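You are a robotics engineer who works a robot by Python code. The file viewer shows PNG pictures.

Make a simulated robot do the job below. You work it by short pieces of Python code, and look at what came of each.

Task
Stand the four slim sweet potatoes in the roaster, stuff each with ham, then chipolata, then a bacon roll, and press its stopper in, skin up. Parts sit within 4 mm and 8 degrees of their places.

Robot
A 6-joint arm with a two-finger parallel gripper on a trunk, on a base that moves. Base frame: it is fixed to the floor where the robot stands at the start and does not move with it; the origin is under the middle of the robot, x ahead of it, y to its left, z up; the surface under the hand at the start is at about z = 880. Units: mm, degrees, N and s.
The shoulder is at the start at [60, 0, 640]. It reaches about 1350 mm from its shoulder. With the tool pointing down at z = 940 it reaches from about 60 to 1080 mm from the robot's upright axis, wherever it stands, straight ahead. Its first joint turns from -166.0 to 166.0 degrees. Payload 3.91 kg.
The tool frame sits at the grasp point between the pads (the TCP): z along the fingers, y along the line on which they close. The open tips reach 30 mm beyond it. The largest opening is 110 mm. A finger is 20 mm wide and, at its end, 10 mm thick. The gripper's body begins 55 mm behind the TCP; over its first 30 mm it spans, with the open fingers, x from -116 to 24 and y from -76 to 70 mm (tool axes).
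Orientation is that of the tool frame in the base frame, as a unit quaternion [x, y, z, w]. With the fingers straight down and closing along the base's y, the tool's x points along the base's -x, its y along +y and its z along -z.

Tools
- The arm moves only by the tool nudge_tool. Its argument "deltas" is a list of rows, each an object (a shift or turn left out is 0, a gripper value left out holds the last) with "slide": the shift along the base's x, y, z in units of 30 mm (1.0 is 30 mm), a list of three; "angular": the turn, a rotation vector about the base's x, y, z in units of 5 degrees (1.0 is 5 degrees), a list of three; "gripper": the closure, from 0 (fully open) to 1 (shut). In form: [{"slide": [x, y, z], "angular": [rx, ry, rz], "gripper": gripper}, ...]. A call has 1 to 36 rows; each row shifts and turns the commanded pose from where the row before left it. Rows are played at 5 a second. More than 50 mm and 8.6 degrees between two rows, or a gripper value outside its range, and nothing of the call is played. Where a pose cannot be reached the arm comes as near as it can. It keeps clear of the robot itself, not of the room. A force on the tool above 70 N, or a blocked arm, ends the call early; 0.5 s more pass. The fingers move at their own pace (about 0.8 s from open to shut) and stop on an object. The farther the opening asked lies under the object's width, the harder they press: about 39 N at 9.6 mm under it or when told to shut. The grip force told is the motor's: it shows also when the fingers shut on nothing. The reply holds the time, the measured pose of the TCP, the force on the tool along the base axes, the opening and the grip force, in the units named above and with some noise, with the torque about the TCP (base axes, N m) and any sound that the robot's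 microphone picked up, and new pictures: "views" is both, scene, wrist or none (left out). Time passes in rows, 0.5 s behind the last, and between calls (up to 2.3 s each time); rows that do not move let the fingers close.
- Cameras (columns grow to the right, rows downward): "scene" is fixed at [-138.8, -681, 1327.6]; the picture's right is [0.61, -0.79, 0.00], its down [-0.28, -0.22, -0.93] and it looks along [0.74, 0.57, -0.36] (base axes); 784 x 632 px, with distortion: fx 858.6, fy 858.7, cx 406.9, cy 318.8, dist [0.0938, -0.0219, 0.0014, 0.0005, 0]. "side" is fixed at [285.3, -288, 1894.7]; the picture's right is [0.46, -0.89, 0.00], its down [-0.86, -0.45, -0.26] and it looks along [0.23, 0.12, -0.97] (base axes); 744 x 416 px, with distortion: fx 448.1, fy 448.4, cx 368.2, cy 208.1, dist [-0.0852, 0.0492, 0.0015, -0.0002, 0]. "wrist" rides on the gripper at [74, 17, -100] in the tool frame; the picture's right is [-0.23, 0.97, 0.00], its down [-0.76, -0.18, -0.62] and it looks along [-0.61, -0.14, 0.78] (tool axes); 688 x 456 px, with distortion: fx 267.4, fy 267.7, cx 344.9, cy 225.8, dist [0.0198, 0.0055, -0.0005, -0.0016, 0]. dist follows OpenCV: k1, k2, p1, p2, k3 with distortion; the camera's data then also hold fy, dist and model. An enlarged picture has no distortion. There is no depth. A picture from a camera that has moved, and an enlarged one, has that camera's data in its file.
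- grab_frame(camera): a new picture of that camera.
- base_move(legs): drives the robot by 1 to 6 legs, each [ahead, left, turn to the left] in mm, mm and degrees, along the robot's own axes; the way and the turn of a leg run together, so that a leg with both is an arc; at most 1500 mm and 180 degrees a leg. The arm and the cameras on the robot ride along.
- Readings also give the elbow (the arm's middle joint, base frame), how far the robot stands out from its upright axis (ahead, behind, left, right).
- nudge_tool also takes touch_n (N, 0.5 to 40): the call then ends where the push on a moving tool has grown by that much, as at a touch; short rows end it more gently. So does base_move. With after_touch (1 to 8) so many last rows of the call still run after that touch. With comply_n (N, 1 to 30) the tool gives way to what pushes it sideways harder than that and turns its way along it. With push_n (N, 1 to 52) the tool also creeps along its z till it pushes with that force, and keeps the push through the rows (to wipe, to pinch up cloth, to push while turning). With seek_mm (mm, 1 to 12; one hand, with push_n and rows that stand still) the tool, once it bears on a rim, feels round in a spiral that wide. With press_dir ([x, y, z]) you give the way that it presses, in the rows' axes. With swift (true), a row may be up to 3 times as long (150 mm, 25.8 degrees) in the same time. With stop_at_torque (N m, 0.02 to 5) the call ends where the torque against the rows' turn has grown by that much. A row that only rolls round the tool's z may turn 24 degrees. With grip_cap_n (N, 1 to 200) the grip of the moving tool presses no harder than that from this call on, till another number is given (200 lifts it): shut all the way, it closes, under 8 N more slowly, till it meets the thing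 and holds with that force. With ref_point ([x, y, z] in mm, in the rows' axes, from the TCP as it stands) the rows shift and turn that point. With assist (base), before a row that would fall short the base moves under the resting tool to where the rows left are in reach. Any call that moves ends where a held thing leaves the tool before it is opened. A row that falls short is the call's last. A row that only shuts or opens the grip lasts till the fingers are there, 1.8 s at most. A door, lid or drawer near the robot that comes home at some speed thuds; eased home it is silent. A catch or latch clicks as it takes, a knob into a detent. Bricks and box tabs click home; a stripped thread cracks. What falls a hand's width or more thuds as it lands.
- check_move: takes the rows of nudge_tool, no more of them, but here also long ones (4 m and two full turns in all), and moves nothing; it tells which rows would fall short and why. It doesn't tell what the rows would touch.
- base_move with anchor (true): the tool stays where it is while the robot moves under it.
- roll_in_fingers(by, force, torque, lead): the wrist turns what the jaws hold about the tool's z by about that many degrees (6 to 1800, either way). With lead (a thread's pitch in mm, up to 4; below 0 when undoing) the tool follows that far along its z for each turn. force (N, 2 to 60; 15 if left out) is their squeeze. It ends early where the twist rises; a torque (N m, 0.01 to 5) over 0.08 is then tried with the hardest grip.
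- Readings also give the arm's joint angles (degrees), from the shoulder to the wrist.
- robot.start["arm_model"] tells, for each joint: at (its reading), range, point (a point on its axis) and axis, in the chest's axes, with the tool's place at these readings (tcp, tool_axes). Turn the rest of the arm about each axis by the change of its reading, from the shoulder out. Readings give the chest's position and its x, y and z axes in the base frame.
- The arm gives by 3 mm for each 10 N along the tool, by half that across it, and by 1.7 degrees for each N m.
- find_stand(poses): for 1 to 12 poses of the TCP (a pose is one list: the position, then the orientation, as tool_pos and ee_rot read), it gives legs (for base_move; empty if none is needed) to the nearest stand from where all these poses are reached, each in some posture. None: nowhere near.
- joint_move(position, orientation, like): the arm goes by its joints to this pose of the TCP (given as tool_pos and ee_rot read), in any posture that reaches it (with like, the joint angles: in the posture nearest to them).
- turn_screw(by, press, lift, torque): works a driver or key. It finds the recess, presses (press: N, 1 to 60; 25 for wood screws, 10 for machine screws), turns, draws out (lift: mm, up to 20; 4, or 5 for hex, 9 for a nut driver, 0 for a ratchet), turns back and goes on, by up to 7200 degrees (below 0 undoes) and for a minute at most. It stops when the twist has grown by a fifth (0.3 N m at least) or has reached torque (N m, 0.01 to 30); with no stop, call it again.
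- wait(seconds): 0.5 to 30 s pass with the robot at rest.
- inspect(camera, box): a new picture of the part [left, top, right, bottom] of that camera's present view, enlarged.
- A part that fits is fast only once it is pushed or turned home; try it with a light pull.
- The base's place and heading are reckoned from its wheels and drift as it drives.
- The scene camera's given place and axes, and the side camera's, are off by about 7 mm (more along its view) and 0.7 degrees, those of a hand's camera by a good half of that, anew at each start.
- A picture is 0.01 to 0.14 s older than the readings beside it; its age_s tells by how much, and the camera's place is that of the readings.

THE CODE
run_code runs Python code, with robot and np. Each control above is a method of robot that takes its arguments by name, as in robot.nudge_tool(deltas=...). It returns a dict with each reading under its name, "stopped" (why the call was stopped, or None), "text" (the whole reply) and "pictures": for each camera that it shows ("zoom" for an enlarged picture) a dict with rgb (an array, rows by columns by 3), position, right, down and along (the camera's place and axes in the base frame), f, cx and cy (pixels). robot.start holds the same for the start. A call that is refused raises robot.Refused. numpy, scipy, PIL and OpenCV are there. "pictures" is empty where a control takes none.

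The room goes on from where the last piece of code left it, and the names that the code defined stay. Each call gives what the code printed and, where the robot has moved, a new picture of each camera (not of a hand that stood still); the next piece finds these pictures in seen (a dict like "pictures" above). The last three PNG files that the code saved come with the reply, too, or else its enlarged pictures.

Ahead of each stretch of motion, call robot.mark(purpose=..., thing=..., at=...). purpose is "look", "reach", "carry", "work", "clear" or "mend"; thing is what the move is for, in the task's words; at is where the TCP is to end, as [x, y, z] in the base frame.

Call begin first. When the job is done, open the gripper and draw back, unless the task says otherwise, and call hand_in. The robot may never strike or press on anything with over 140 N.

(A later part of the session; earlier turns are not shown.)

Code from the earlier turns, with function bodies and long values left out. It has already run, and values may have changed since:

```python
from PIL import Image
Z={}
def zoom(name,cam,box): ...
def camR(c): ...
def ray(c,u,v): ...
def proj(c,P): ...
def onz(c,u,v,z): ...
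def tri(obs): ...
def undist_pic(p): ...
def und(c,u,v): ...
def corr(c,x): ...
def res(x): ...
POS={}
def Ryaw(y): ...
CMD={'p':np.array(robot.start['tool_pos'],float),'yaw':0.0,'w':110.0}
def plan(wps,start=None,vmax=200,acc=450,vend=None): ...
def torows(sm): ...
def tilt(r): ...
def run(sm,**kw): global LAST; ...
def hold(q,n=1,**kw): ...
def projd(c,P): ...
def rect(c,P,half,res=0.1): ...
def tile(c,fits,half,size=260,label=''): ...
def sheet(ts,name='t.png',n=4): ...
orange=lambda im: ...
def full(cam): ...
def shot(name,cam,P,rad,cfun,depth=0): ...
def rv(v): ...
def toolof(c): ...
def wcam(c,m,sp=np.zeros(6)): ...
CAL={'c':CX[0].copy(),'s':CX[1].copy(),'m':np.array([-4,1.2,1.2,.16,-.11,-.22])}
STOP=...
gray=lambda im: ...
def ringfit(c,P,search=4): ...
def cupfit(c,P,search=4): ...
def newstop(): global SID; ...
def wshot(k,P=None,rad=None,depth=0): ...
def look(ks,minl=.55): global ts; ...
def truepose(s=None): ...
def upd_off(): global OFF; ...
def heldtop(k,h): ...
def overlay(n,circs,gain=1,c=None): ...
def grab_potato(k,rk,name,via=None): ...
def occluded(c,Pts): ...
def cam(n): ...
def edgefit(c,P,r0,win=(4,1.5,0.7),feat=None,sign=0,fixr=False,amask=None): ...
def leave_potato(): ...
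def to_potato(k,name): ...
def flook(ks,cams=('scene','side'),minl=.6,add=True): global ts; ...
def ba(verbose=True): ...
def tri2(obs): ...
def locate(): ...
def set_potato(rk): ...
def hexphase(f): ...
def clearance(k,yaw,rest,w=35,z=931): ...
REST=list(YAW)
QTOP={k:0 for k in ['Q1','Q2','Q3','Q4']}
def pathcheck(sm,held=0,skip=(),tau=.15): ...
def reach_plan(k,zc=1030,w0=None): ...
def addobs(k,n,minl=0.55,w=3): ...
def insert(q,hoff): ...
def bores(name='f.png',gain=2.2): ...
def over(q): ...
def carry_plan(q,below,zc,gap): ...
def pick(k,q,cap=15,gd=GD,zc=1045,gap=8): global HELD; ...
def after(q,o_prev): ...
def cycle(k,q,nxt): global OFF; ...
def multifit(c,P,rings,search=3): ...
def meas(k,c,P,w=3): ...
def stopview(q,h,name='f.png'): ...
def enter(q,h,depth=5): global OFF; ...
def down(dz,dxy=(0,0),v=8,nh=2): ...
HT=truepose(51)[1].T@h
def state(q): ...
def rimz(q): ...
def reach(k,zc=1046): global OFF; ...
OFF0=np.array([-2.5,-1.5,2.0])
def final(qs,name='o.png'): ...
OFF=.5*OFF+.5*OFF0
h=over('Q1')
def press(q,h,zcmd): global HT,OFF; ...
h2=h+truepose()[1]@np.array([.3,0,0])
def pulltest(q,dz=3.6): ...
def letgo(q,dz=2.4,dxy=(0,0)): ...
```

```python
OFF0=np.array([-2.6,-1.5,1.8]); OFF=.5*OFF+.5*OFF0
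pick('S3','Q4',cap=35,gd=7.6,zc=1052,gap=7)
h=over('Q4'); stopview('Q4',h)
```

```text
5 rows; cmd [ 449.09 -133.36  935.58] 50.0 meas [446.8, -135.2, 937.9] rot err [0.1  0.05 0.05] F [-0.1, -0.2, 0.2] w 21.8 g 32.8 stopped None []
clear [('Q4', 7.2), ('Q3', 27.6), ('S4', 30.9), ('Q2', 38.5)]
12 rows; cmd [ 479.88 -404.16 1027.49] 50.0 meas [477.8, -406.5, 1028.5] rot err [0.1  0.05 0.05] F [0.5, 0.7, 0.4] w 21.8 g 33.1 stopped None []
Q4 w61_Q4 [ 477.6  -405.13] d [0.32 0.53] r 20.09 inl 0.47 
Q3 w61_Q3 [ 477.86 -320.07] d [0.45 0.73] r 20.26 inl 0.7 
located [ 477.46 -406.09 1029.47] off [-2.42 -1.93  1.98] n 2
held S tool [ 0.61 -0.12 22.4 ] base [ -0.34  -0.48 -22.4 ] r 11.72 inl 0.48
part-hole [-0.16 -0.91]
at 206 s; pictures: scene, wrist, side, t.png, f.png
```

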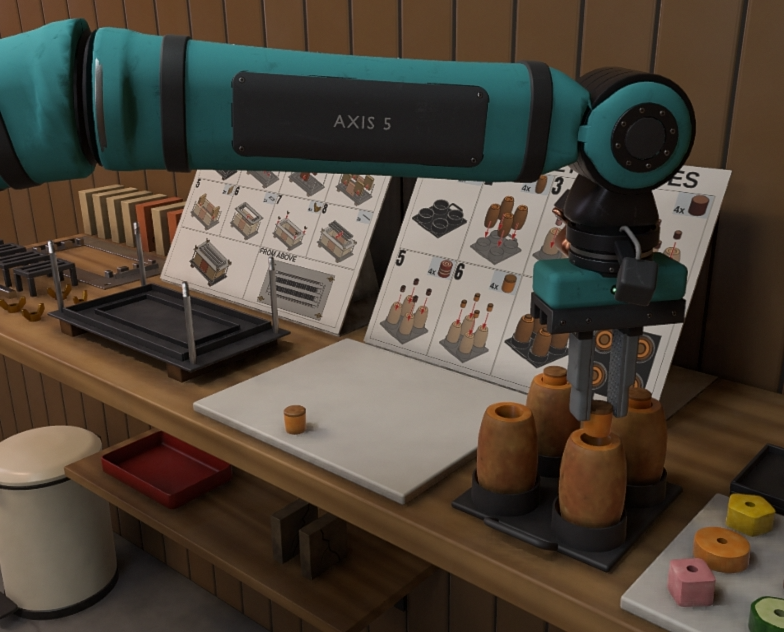

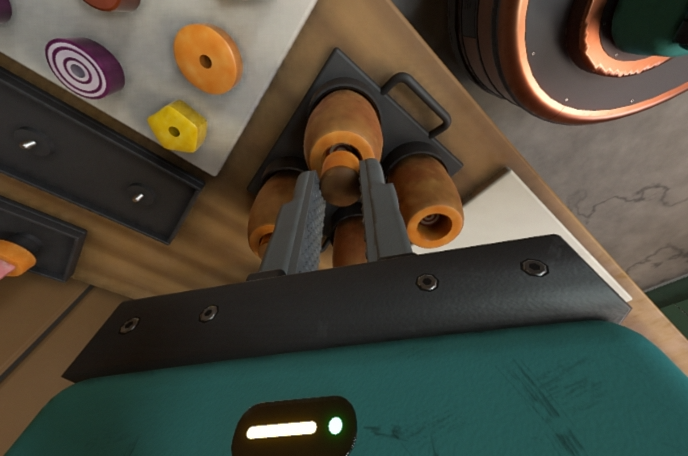

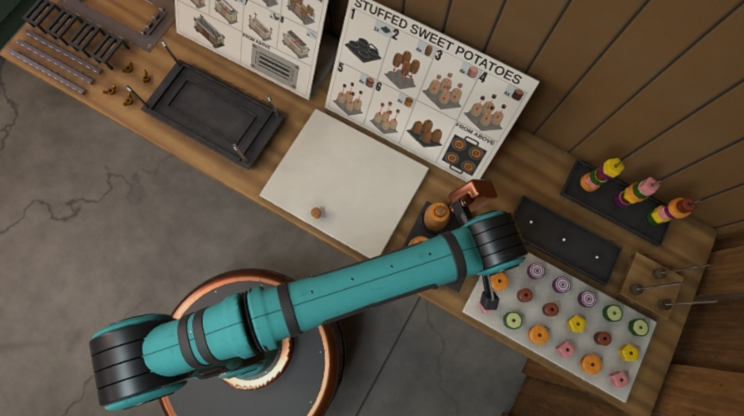

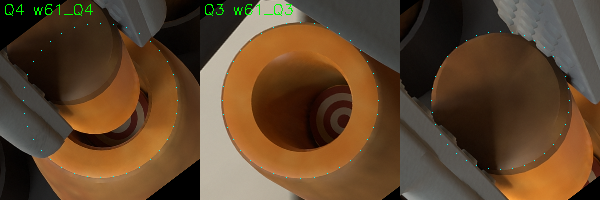

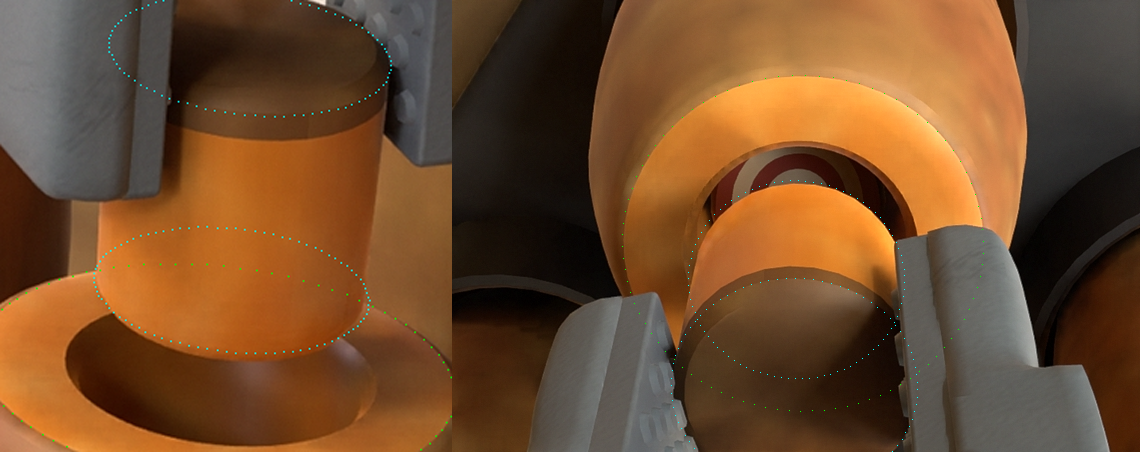

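```python
r=press('Q4',h,1005.0); rimz('Q4')
assert r.get('heard')=='snap' and r['stopped'] is None
pulltest('Q4',dz=2.4+.3*r['mean force'][2]); letgo('Q4',dxy=(-.5,.6)); print(reach('S4')); final(['Q1','Q2','Q4']); bores(gain=1.3)
```

```text
11 rows; cmd [ 480.1  -403.42 1005.  ] 50.0 meas [478.7, -404.4, 1008.5] rot err [ 0.05 -0.1   0.05] F [-0.2, -0.9, 7.1] w 21.8 g 32.6 stopped None ['heard: snap']
   mean [0.78, -1.19, 6.78] [-0.07, -0.04, 0.0]
rim seen from scene: lift ~ -0.13 side -0.78 inl 0.94
7 rows; cmd [ 480.1  -403.42 1009.43] 50.0 meas [477.7, -405.1, 1009.0] rot err [0.1  0.05 0.05] F [0.3, 1.2, -2.4] w 21.8 g 32.9 stopped None []
   mean [-0.19, 0.26, -2.07] moment [0.0, -0.02, -0.06] {}
rim seen from scene: lift ~ 0.97 side -1.15 inl 0.88
3 rows; cmd [ 479.6  -402.82 1007.03] 50.0 meas [477.8, -405.3, 1009.4] rot err [0.16 0.2  0.05] F [0.0, 0.7, 0.6] w 21.8 g 32.9 stopped None []
1 rows; cmd [ 479.6  -402.82 1007.03] 50.0 meas [478.3, -405.7, 1009.1] rot err [0.16 0.2  0.05] F [-0.5, 0.8, 0.1] w 36.5 g 0.0 stopped None []
clear [('S4', 17.3), ('Q3', 29.9), ('Q2', 31.0), ('Q1', 43.8)]
[[0.0, 0.0, 8.0], [-0.1, 1.3, 26.5], [-1.5, 18.5, 35.4], [-4.4, 52.9, 34.3]]
14 rows; cmd [452.09 -71.17 959.3 ] 50.0 meas [449.4, -72.9, 961.5] rot err [0.06 0.15 0.05] F [-0.4, -0.3, -0.2] w 36.5 g 0.1 stopped None []
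S4 w63_S4 [448.84 -72.72] d [-0.65 -0.05] r 11.72 inl 0.76 
located [449.42 -72.67 961.6 ] off [-2.67 -1.5   2.3 ] n 1
target d [-0.2  -0.05  0.  ]
True
Q1 top [ 562.61 -321.15  976.32] from cup [-0.34 -0.26] stopper top - rim [-0.27  0.31 10.93]
Q2 top [ 563.53 -405.89  976.27] from cup [ 1.8  -0.01] stopper top - rim [-1.06  0.45 11.  ]
Q4 top [ 476.19 -403.98  976.39] from cup [-0.44  0.66] stopper top - rim [-0.78 -0.02 10.99]
Q1 side d [-0.04 -0.03] from cup [-0.38 -0.29] 0.98
Q2 side d [-0.03 -0.01] from cup [ 1.77 -0.01] 1.0
Q3 side d [ 0.02 -0.02] from cup [-0.46 -1.09] 0.94
Q4 side d [0.14 0.02] from cup [-0.31  0.68] 1.0
at 214 s; pictures: scene, wrist, side, t.png, o.png, f.png
```

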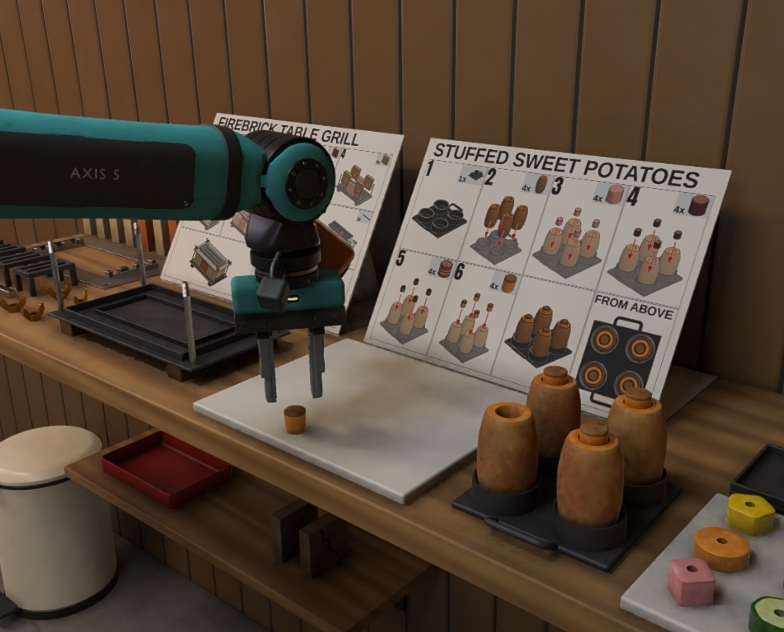

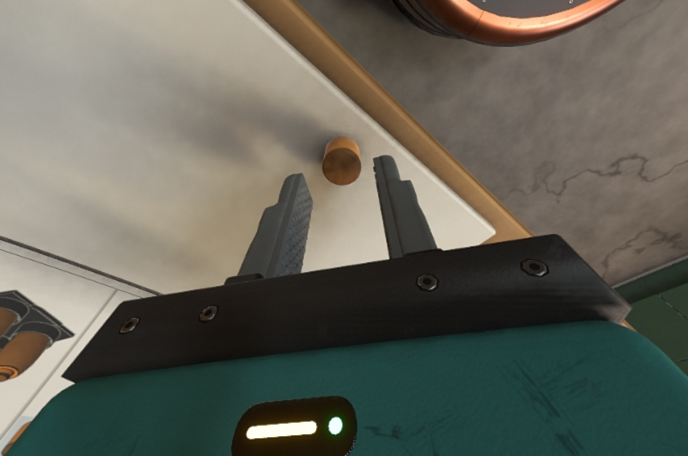

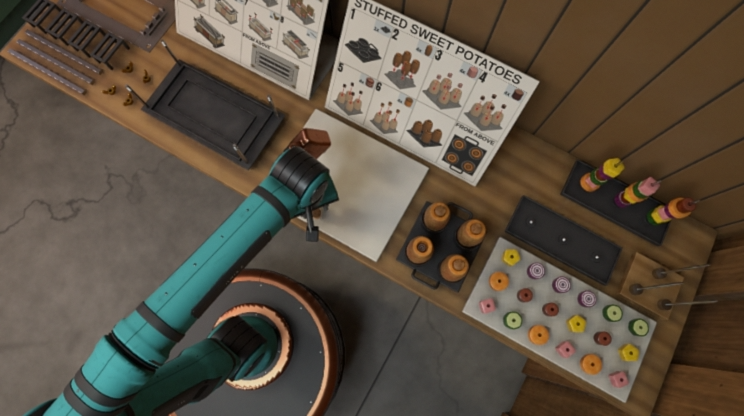

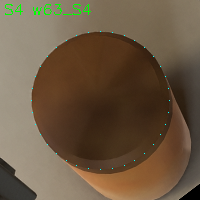

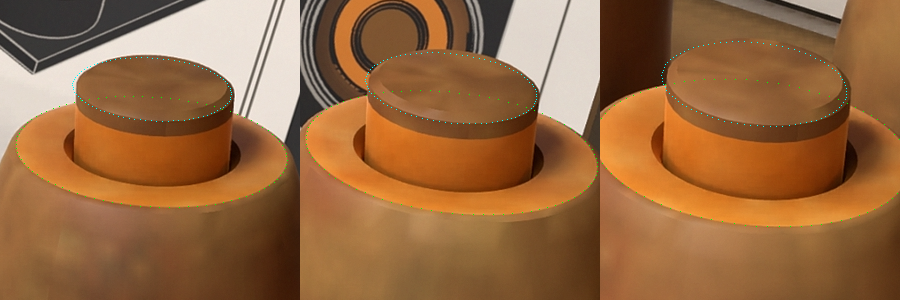

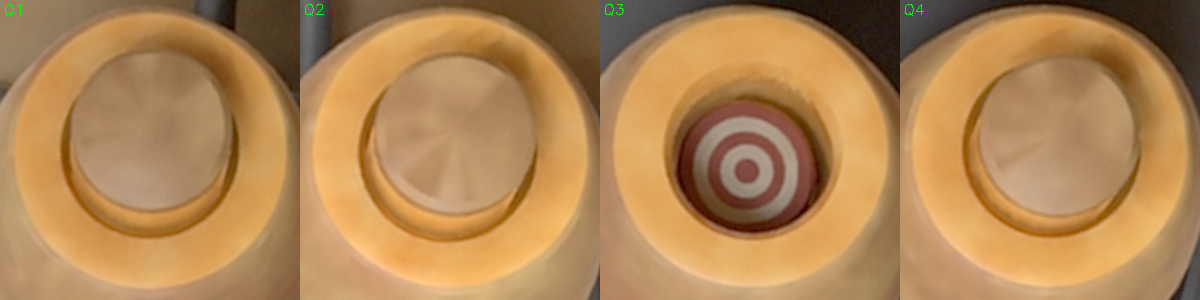

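```python
OFF=.5*OFF+.5*OFF0
pick('S4','Q3',cap=35,gd=7.6,zc=1052,gap=7)
h=over('Q3'); stopview('Q3',h)
```

```text
5 rows; cmd [452.12 -71.17 935.52] 50.0 meas [449.9, -72.7, 936.9] rot err [0.16 0.2  0.05] F [0.9, -0.5, -0.2] w 21.7 g 32.2 stopped None []
clear [('Q3', 7.3), ('Q4', 37.3), ('Q1', 37.4), ('Q2', 73.2)]
12 rows; cmd [ 480.01 -319.3  1027.49] 50.0 meas [478.1, -320.9, 1029.9] rot err [0.16 0.2  0.05] F [0.2, -0.4, -0.2] w 21.7 g 32.4 stopped None []
Q3 w64_Q3 [ 478.71 -320.66] d [1.3  0.14] r 19.97 inl 0.48 
located [ 477.88 -320.95 1030.28] off [-2.14 -1.65  2.79] n 1
held S tool [ 0.04 -0.1  22.4 ] base [  0.01  -0.07 -22.4 ] r 11.72 inl 0.4
part-hole [ 0.48 -0.21]
at 219 s; pictures: scene, wrist, side, t.png, f.png
```

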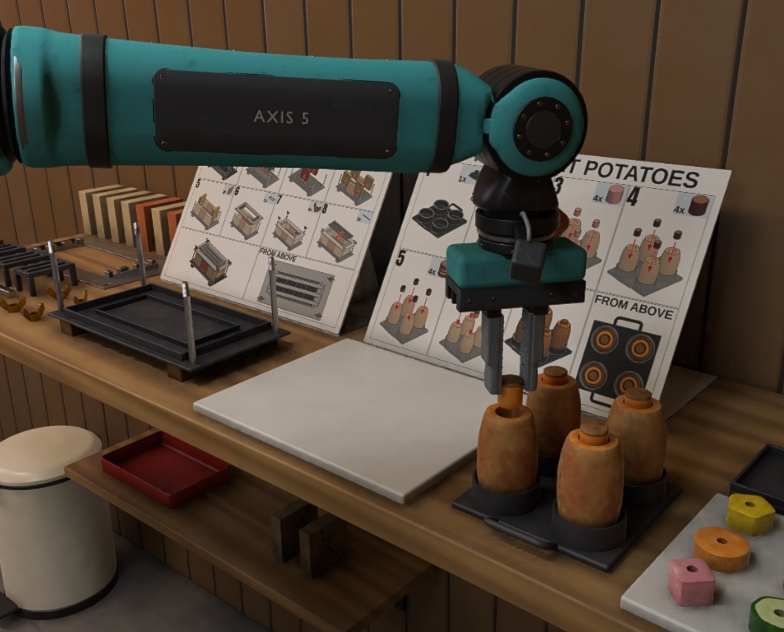

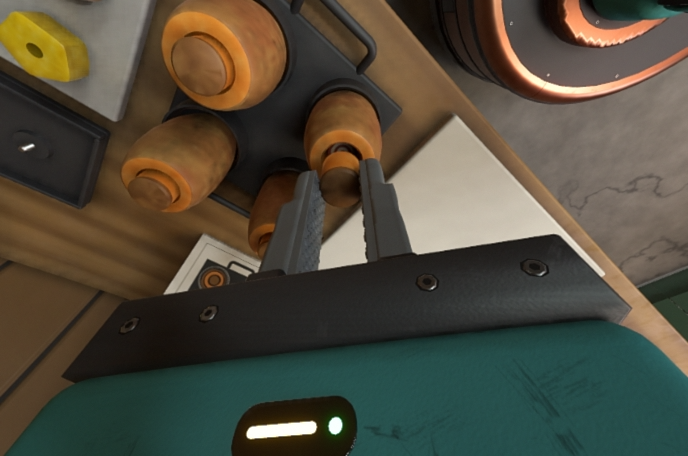

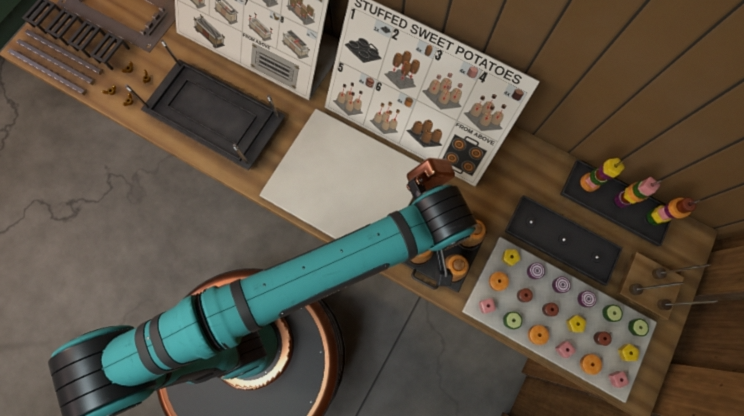

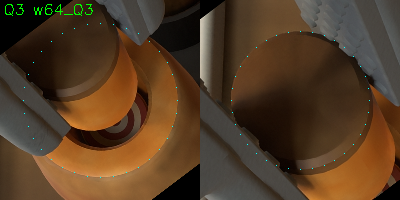

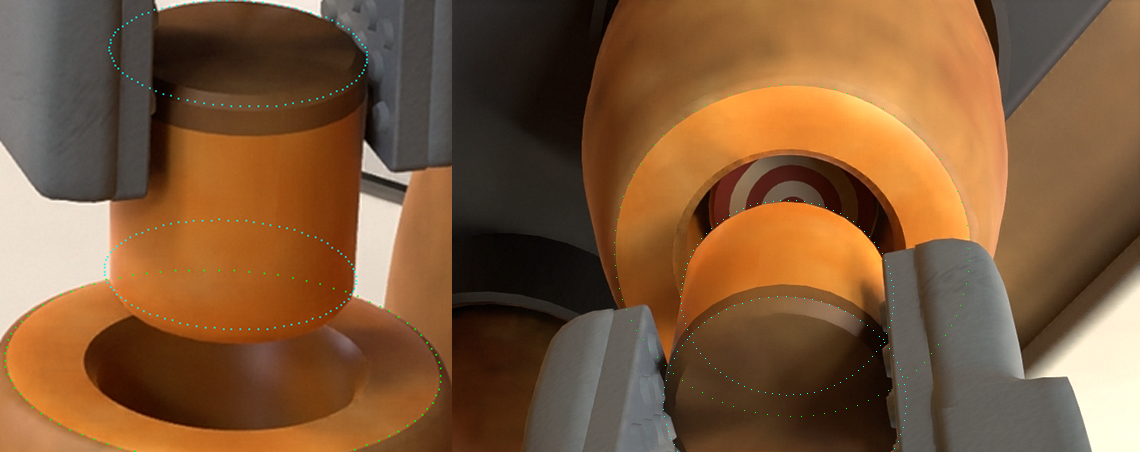

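```python
r=press('Q3',h,1004.6); rimz('Q3')
assert r.get('heard')=='snap' and r['stopped'] is None
pulltest('Q3',dz=2.4+.3*r['mean force'][2]); letgo('Q3',dxy=(.4,.6))
OFF=OFF0.copy(); a=CMD['p']
sm=plan([dict(p=a+[0,0,55],r=(25,40),w=40,v=120),dict(p=[470,-150,1130],w=110)]); assert pathcheck(sm,skip=['Q3'])>7
robot.mark(purpose='clear',thing='stuffed sweet potatoes',at=[468,-151,1132])
r=run(sm)
final(['Q1','Q2','Q3','Q4']); zoom('cEnd','scene',[440,350,700,580]); Image.fromarray(Z['cEnd']['rgb']).save('f.png')
d=np.abs(full('scene')['rgb'].astype(int)-Z['c0']['rgb'].astype(int)).sum(2); Image.fromarray(np.clip(d*2,0,255).astype(np.uint8)).save('t.png')
```

```text
11 rows; cmd [ 479.7  -319.15 1004.6 ] 50.0 meas [477.1, -320.4, 1008.0] rot err [0.06 0.15 0.05] F [-0.9, 0.6, 2.2] w 21.7 g 33.0 stopped None ['heard: snap']
   mean [-0.42, 0.08, 2.96] [0.01, 0.01, -0.04]
rim seen from scene: lift ~ 0.16 side -0.24 inl 0.73
6 rows; cmd [ 479.7  -319.15 1007.89] 50.0 meas [478.1, -320.3, 1009.2] rot err [0.16 0.2  0.05] F [0.3, 0.0, -1.7] w 21.7 g 32.6 stopped None []
   mean [0.01, 0.1, -2.26] moment [-0.01, 0.02, 0.02] {}
rim seen from scene: lift ~ 1.2 side 0.33 inl 0.72
3 rows; cmd [ 480.1  -318.55 1005.49] 50.0 meas [478.0, -318.5, 1009.0] rot err [0.06 0.15 0.05] F [-0.9, 0.1, -0.3] w 21.7 g 32.5 stopped None []
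1 rows; cmd [ 480.1  -318.55 1005.49] 50.0 meas [480.4, -320.2, 1007.1] rot err [0.06 0.15 0.05] F [-0.2, 0.2, 0.5] w 36.7 g 0.1 stopped None []
clear [('Q1', 29.5), ('Q4', 32.2), ('Q2', 62.8), ('card', 153.5)]
10 rows; cmd [ 470. -150. 1130.] 50.0 meas [468.2, -151.2, 1131.9] rot err [-0.1   0.21 -0.1 ] F [0.7, 0.1, 0.2] w 107.8 g 0.1 stopped None []
Q1 top [ 562.6  -321.15  976.32] from cup [-0.34 -0.26] stopper top - rim [-0.25  0.39 10.86]
Q2 top [ 563.53 -405.88  976.27] from cup [ 1.81 -0.  ] stopper top - rim [-1.01  0.45 11.  ]
Q3 top [ 477.76 -319.95  976.27] from cup [-0.14 -0.23] stopper top - rim [-1.35 -0.53 11.36]
Q4 top [ 476.27 -403.93  976.35] from cup [-0.36  0.7 ] stopper top - rim [-0.82  0.01 10.97]
cEnd (636, 784, 3) 2395.9 -58.3 -85.7 2.79 times; it has an f, cx and cy of its own
at 227 s; pictures: scene, wrist, side, o.png, f.png, t.png
```

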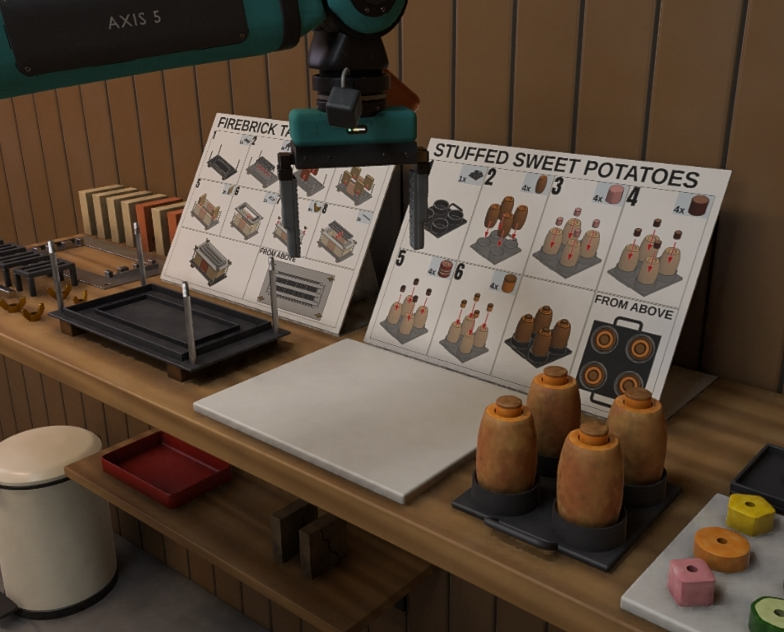

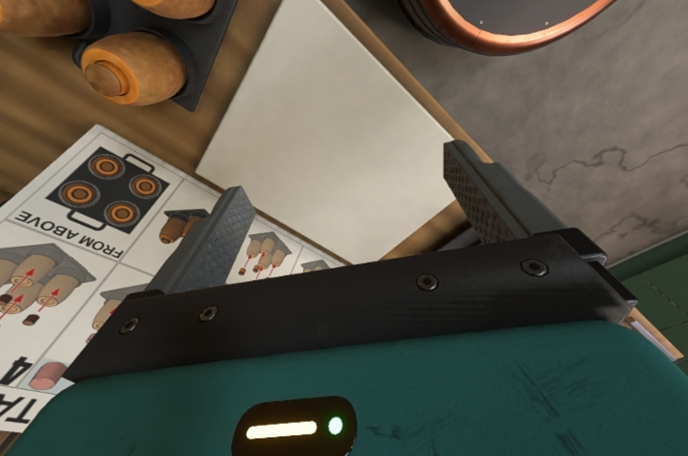

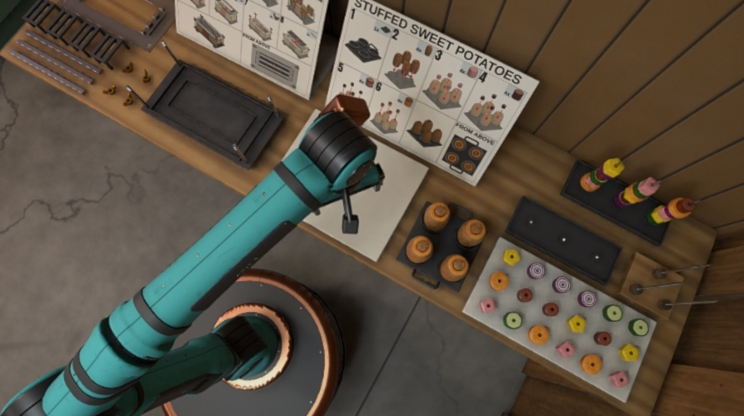

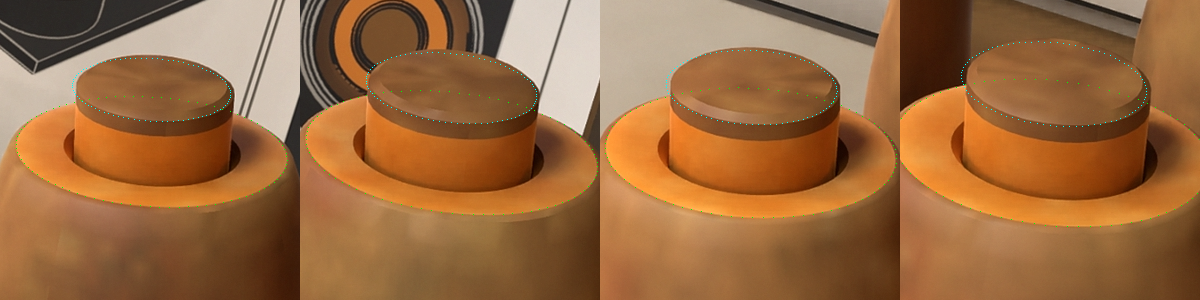

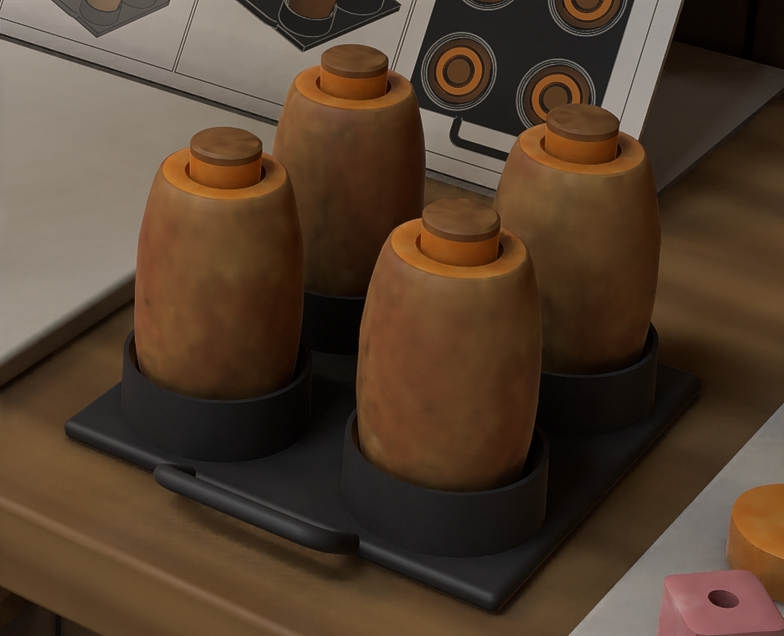

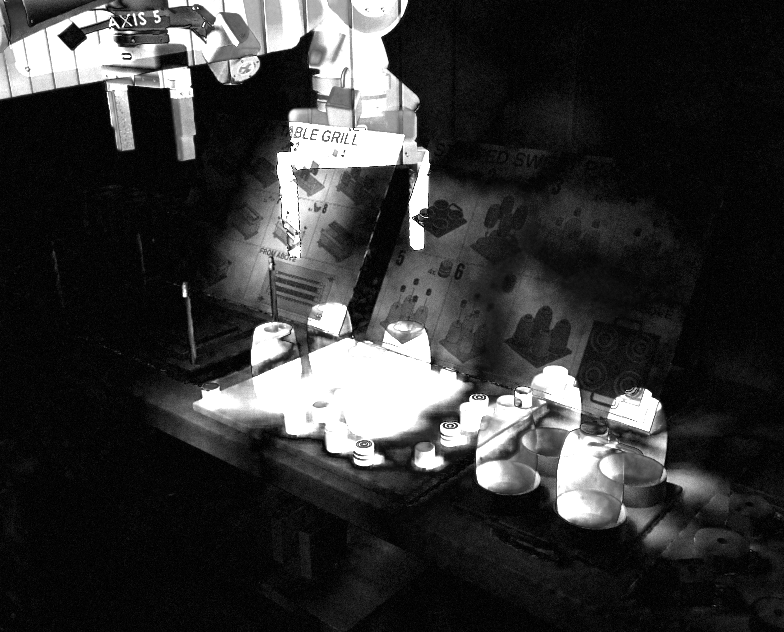

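Request:
hand_in()

```text
Handed in.
```

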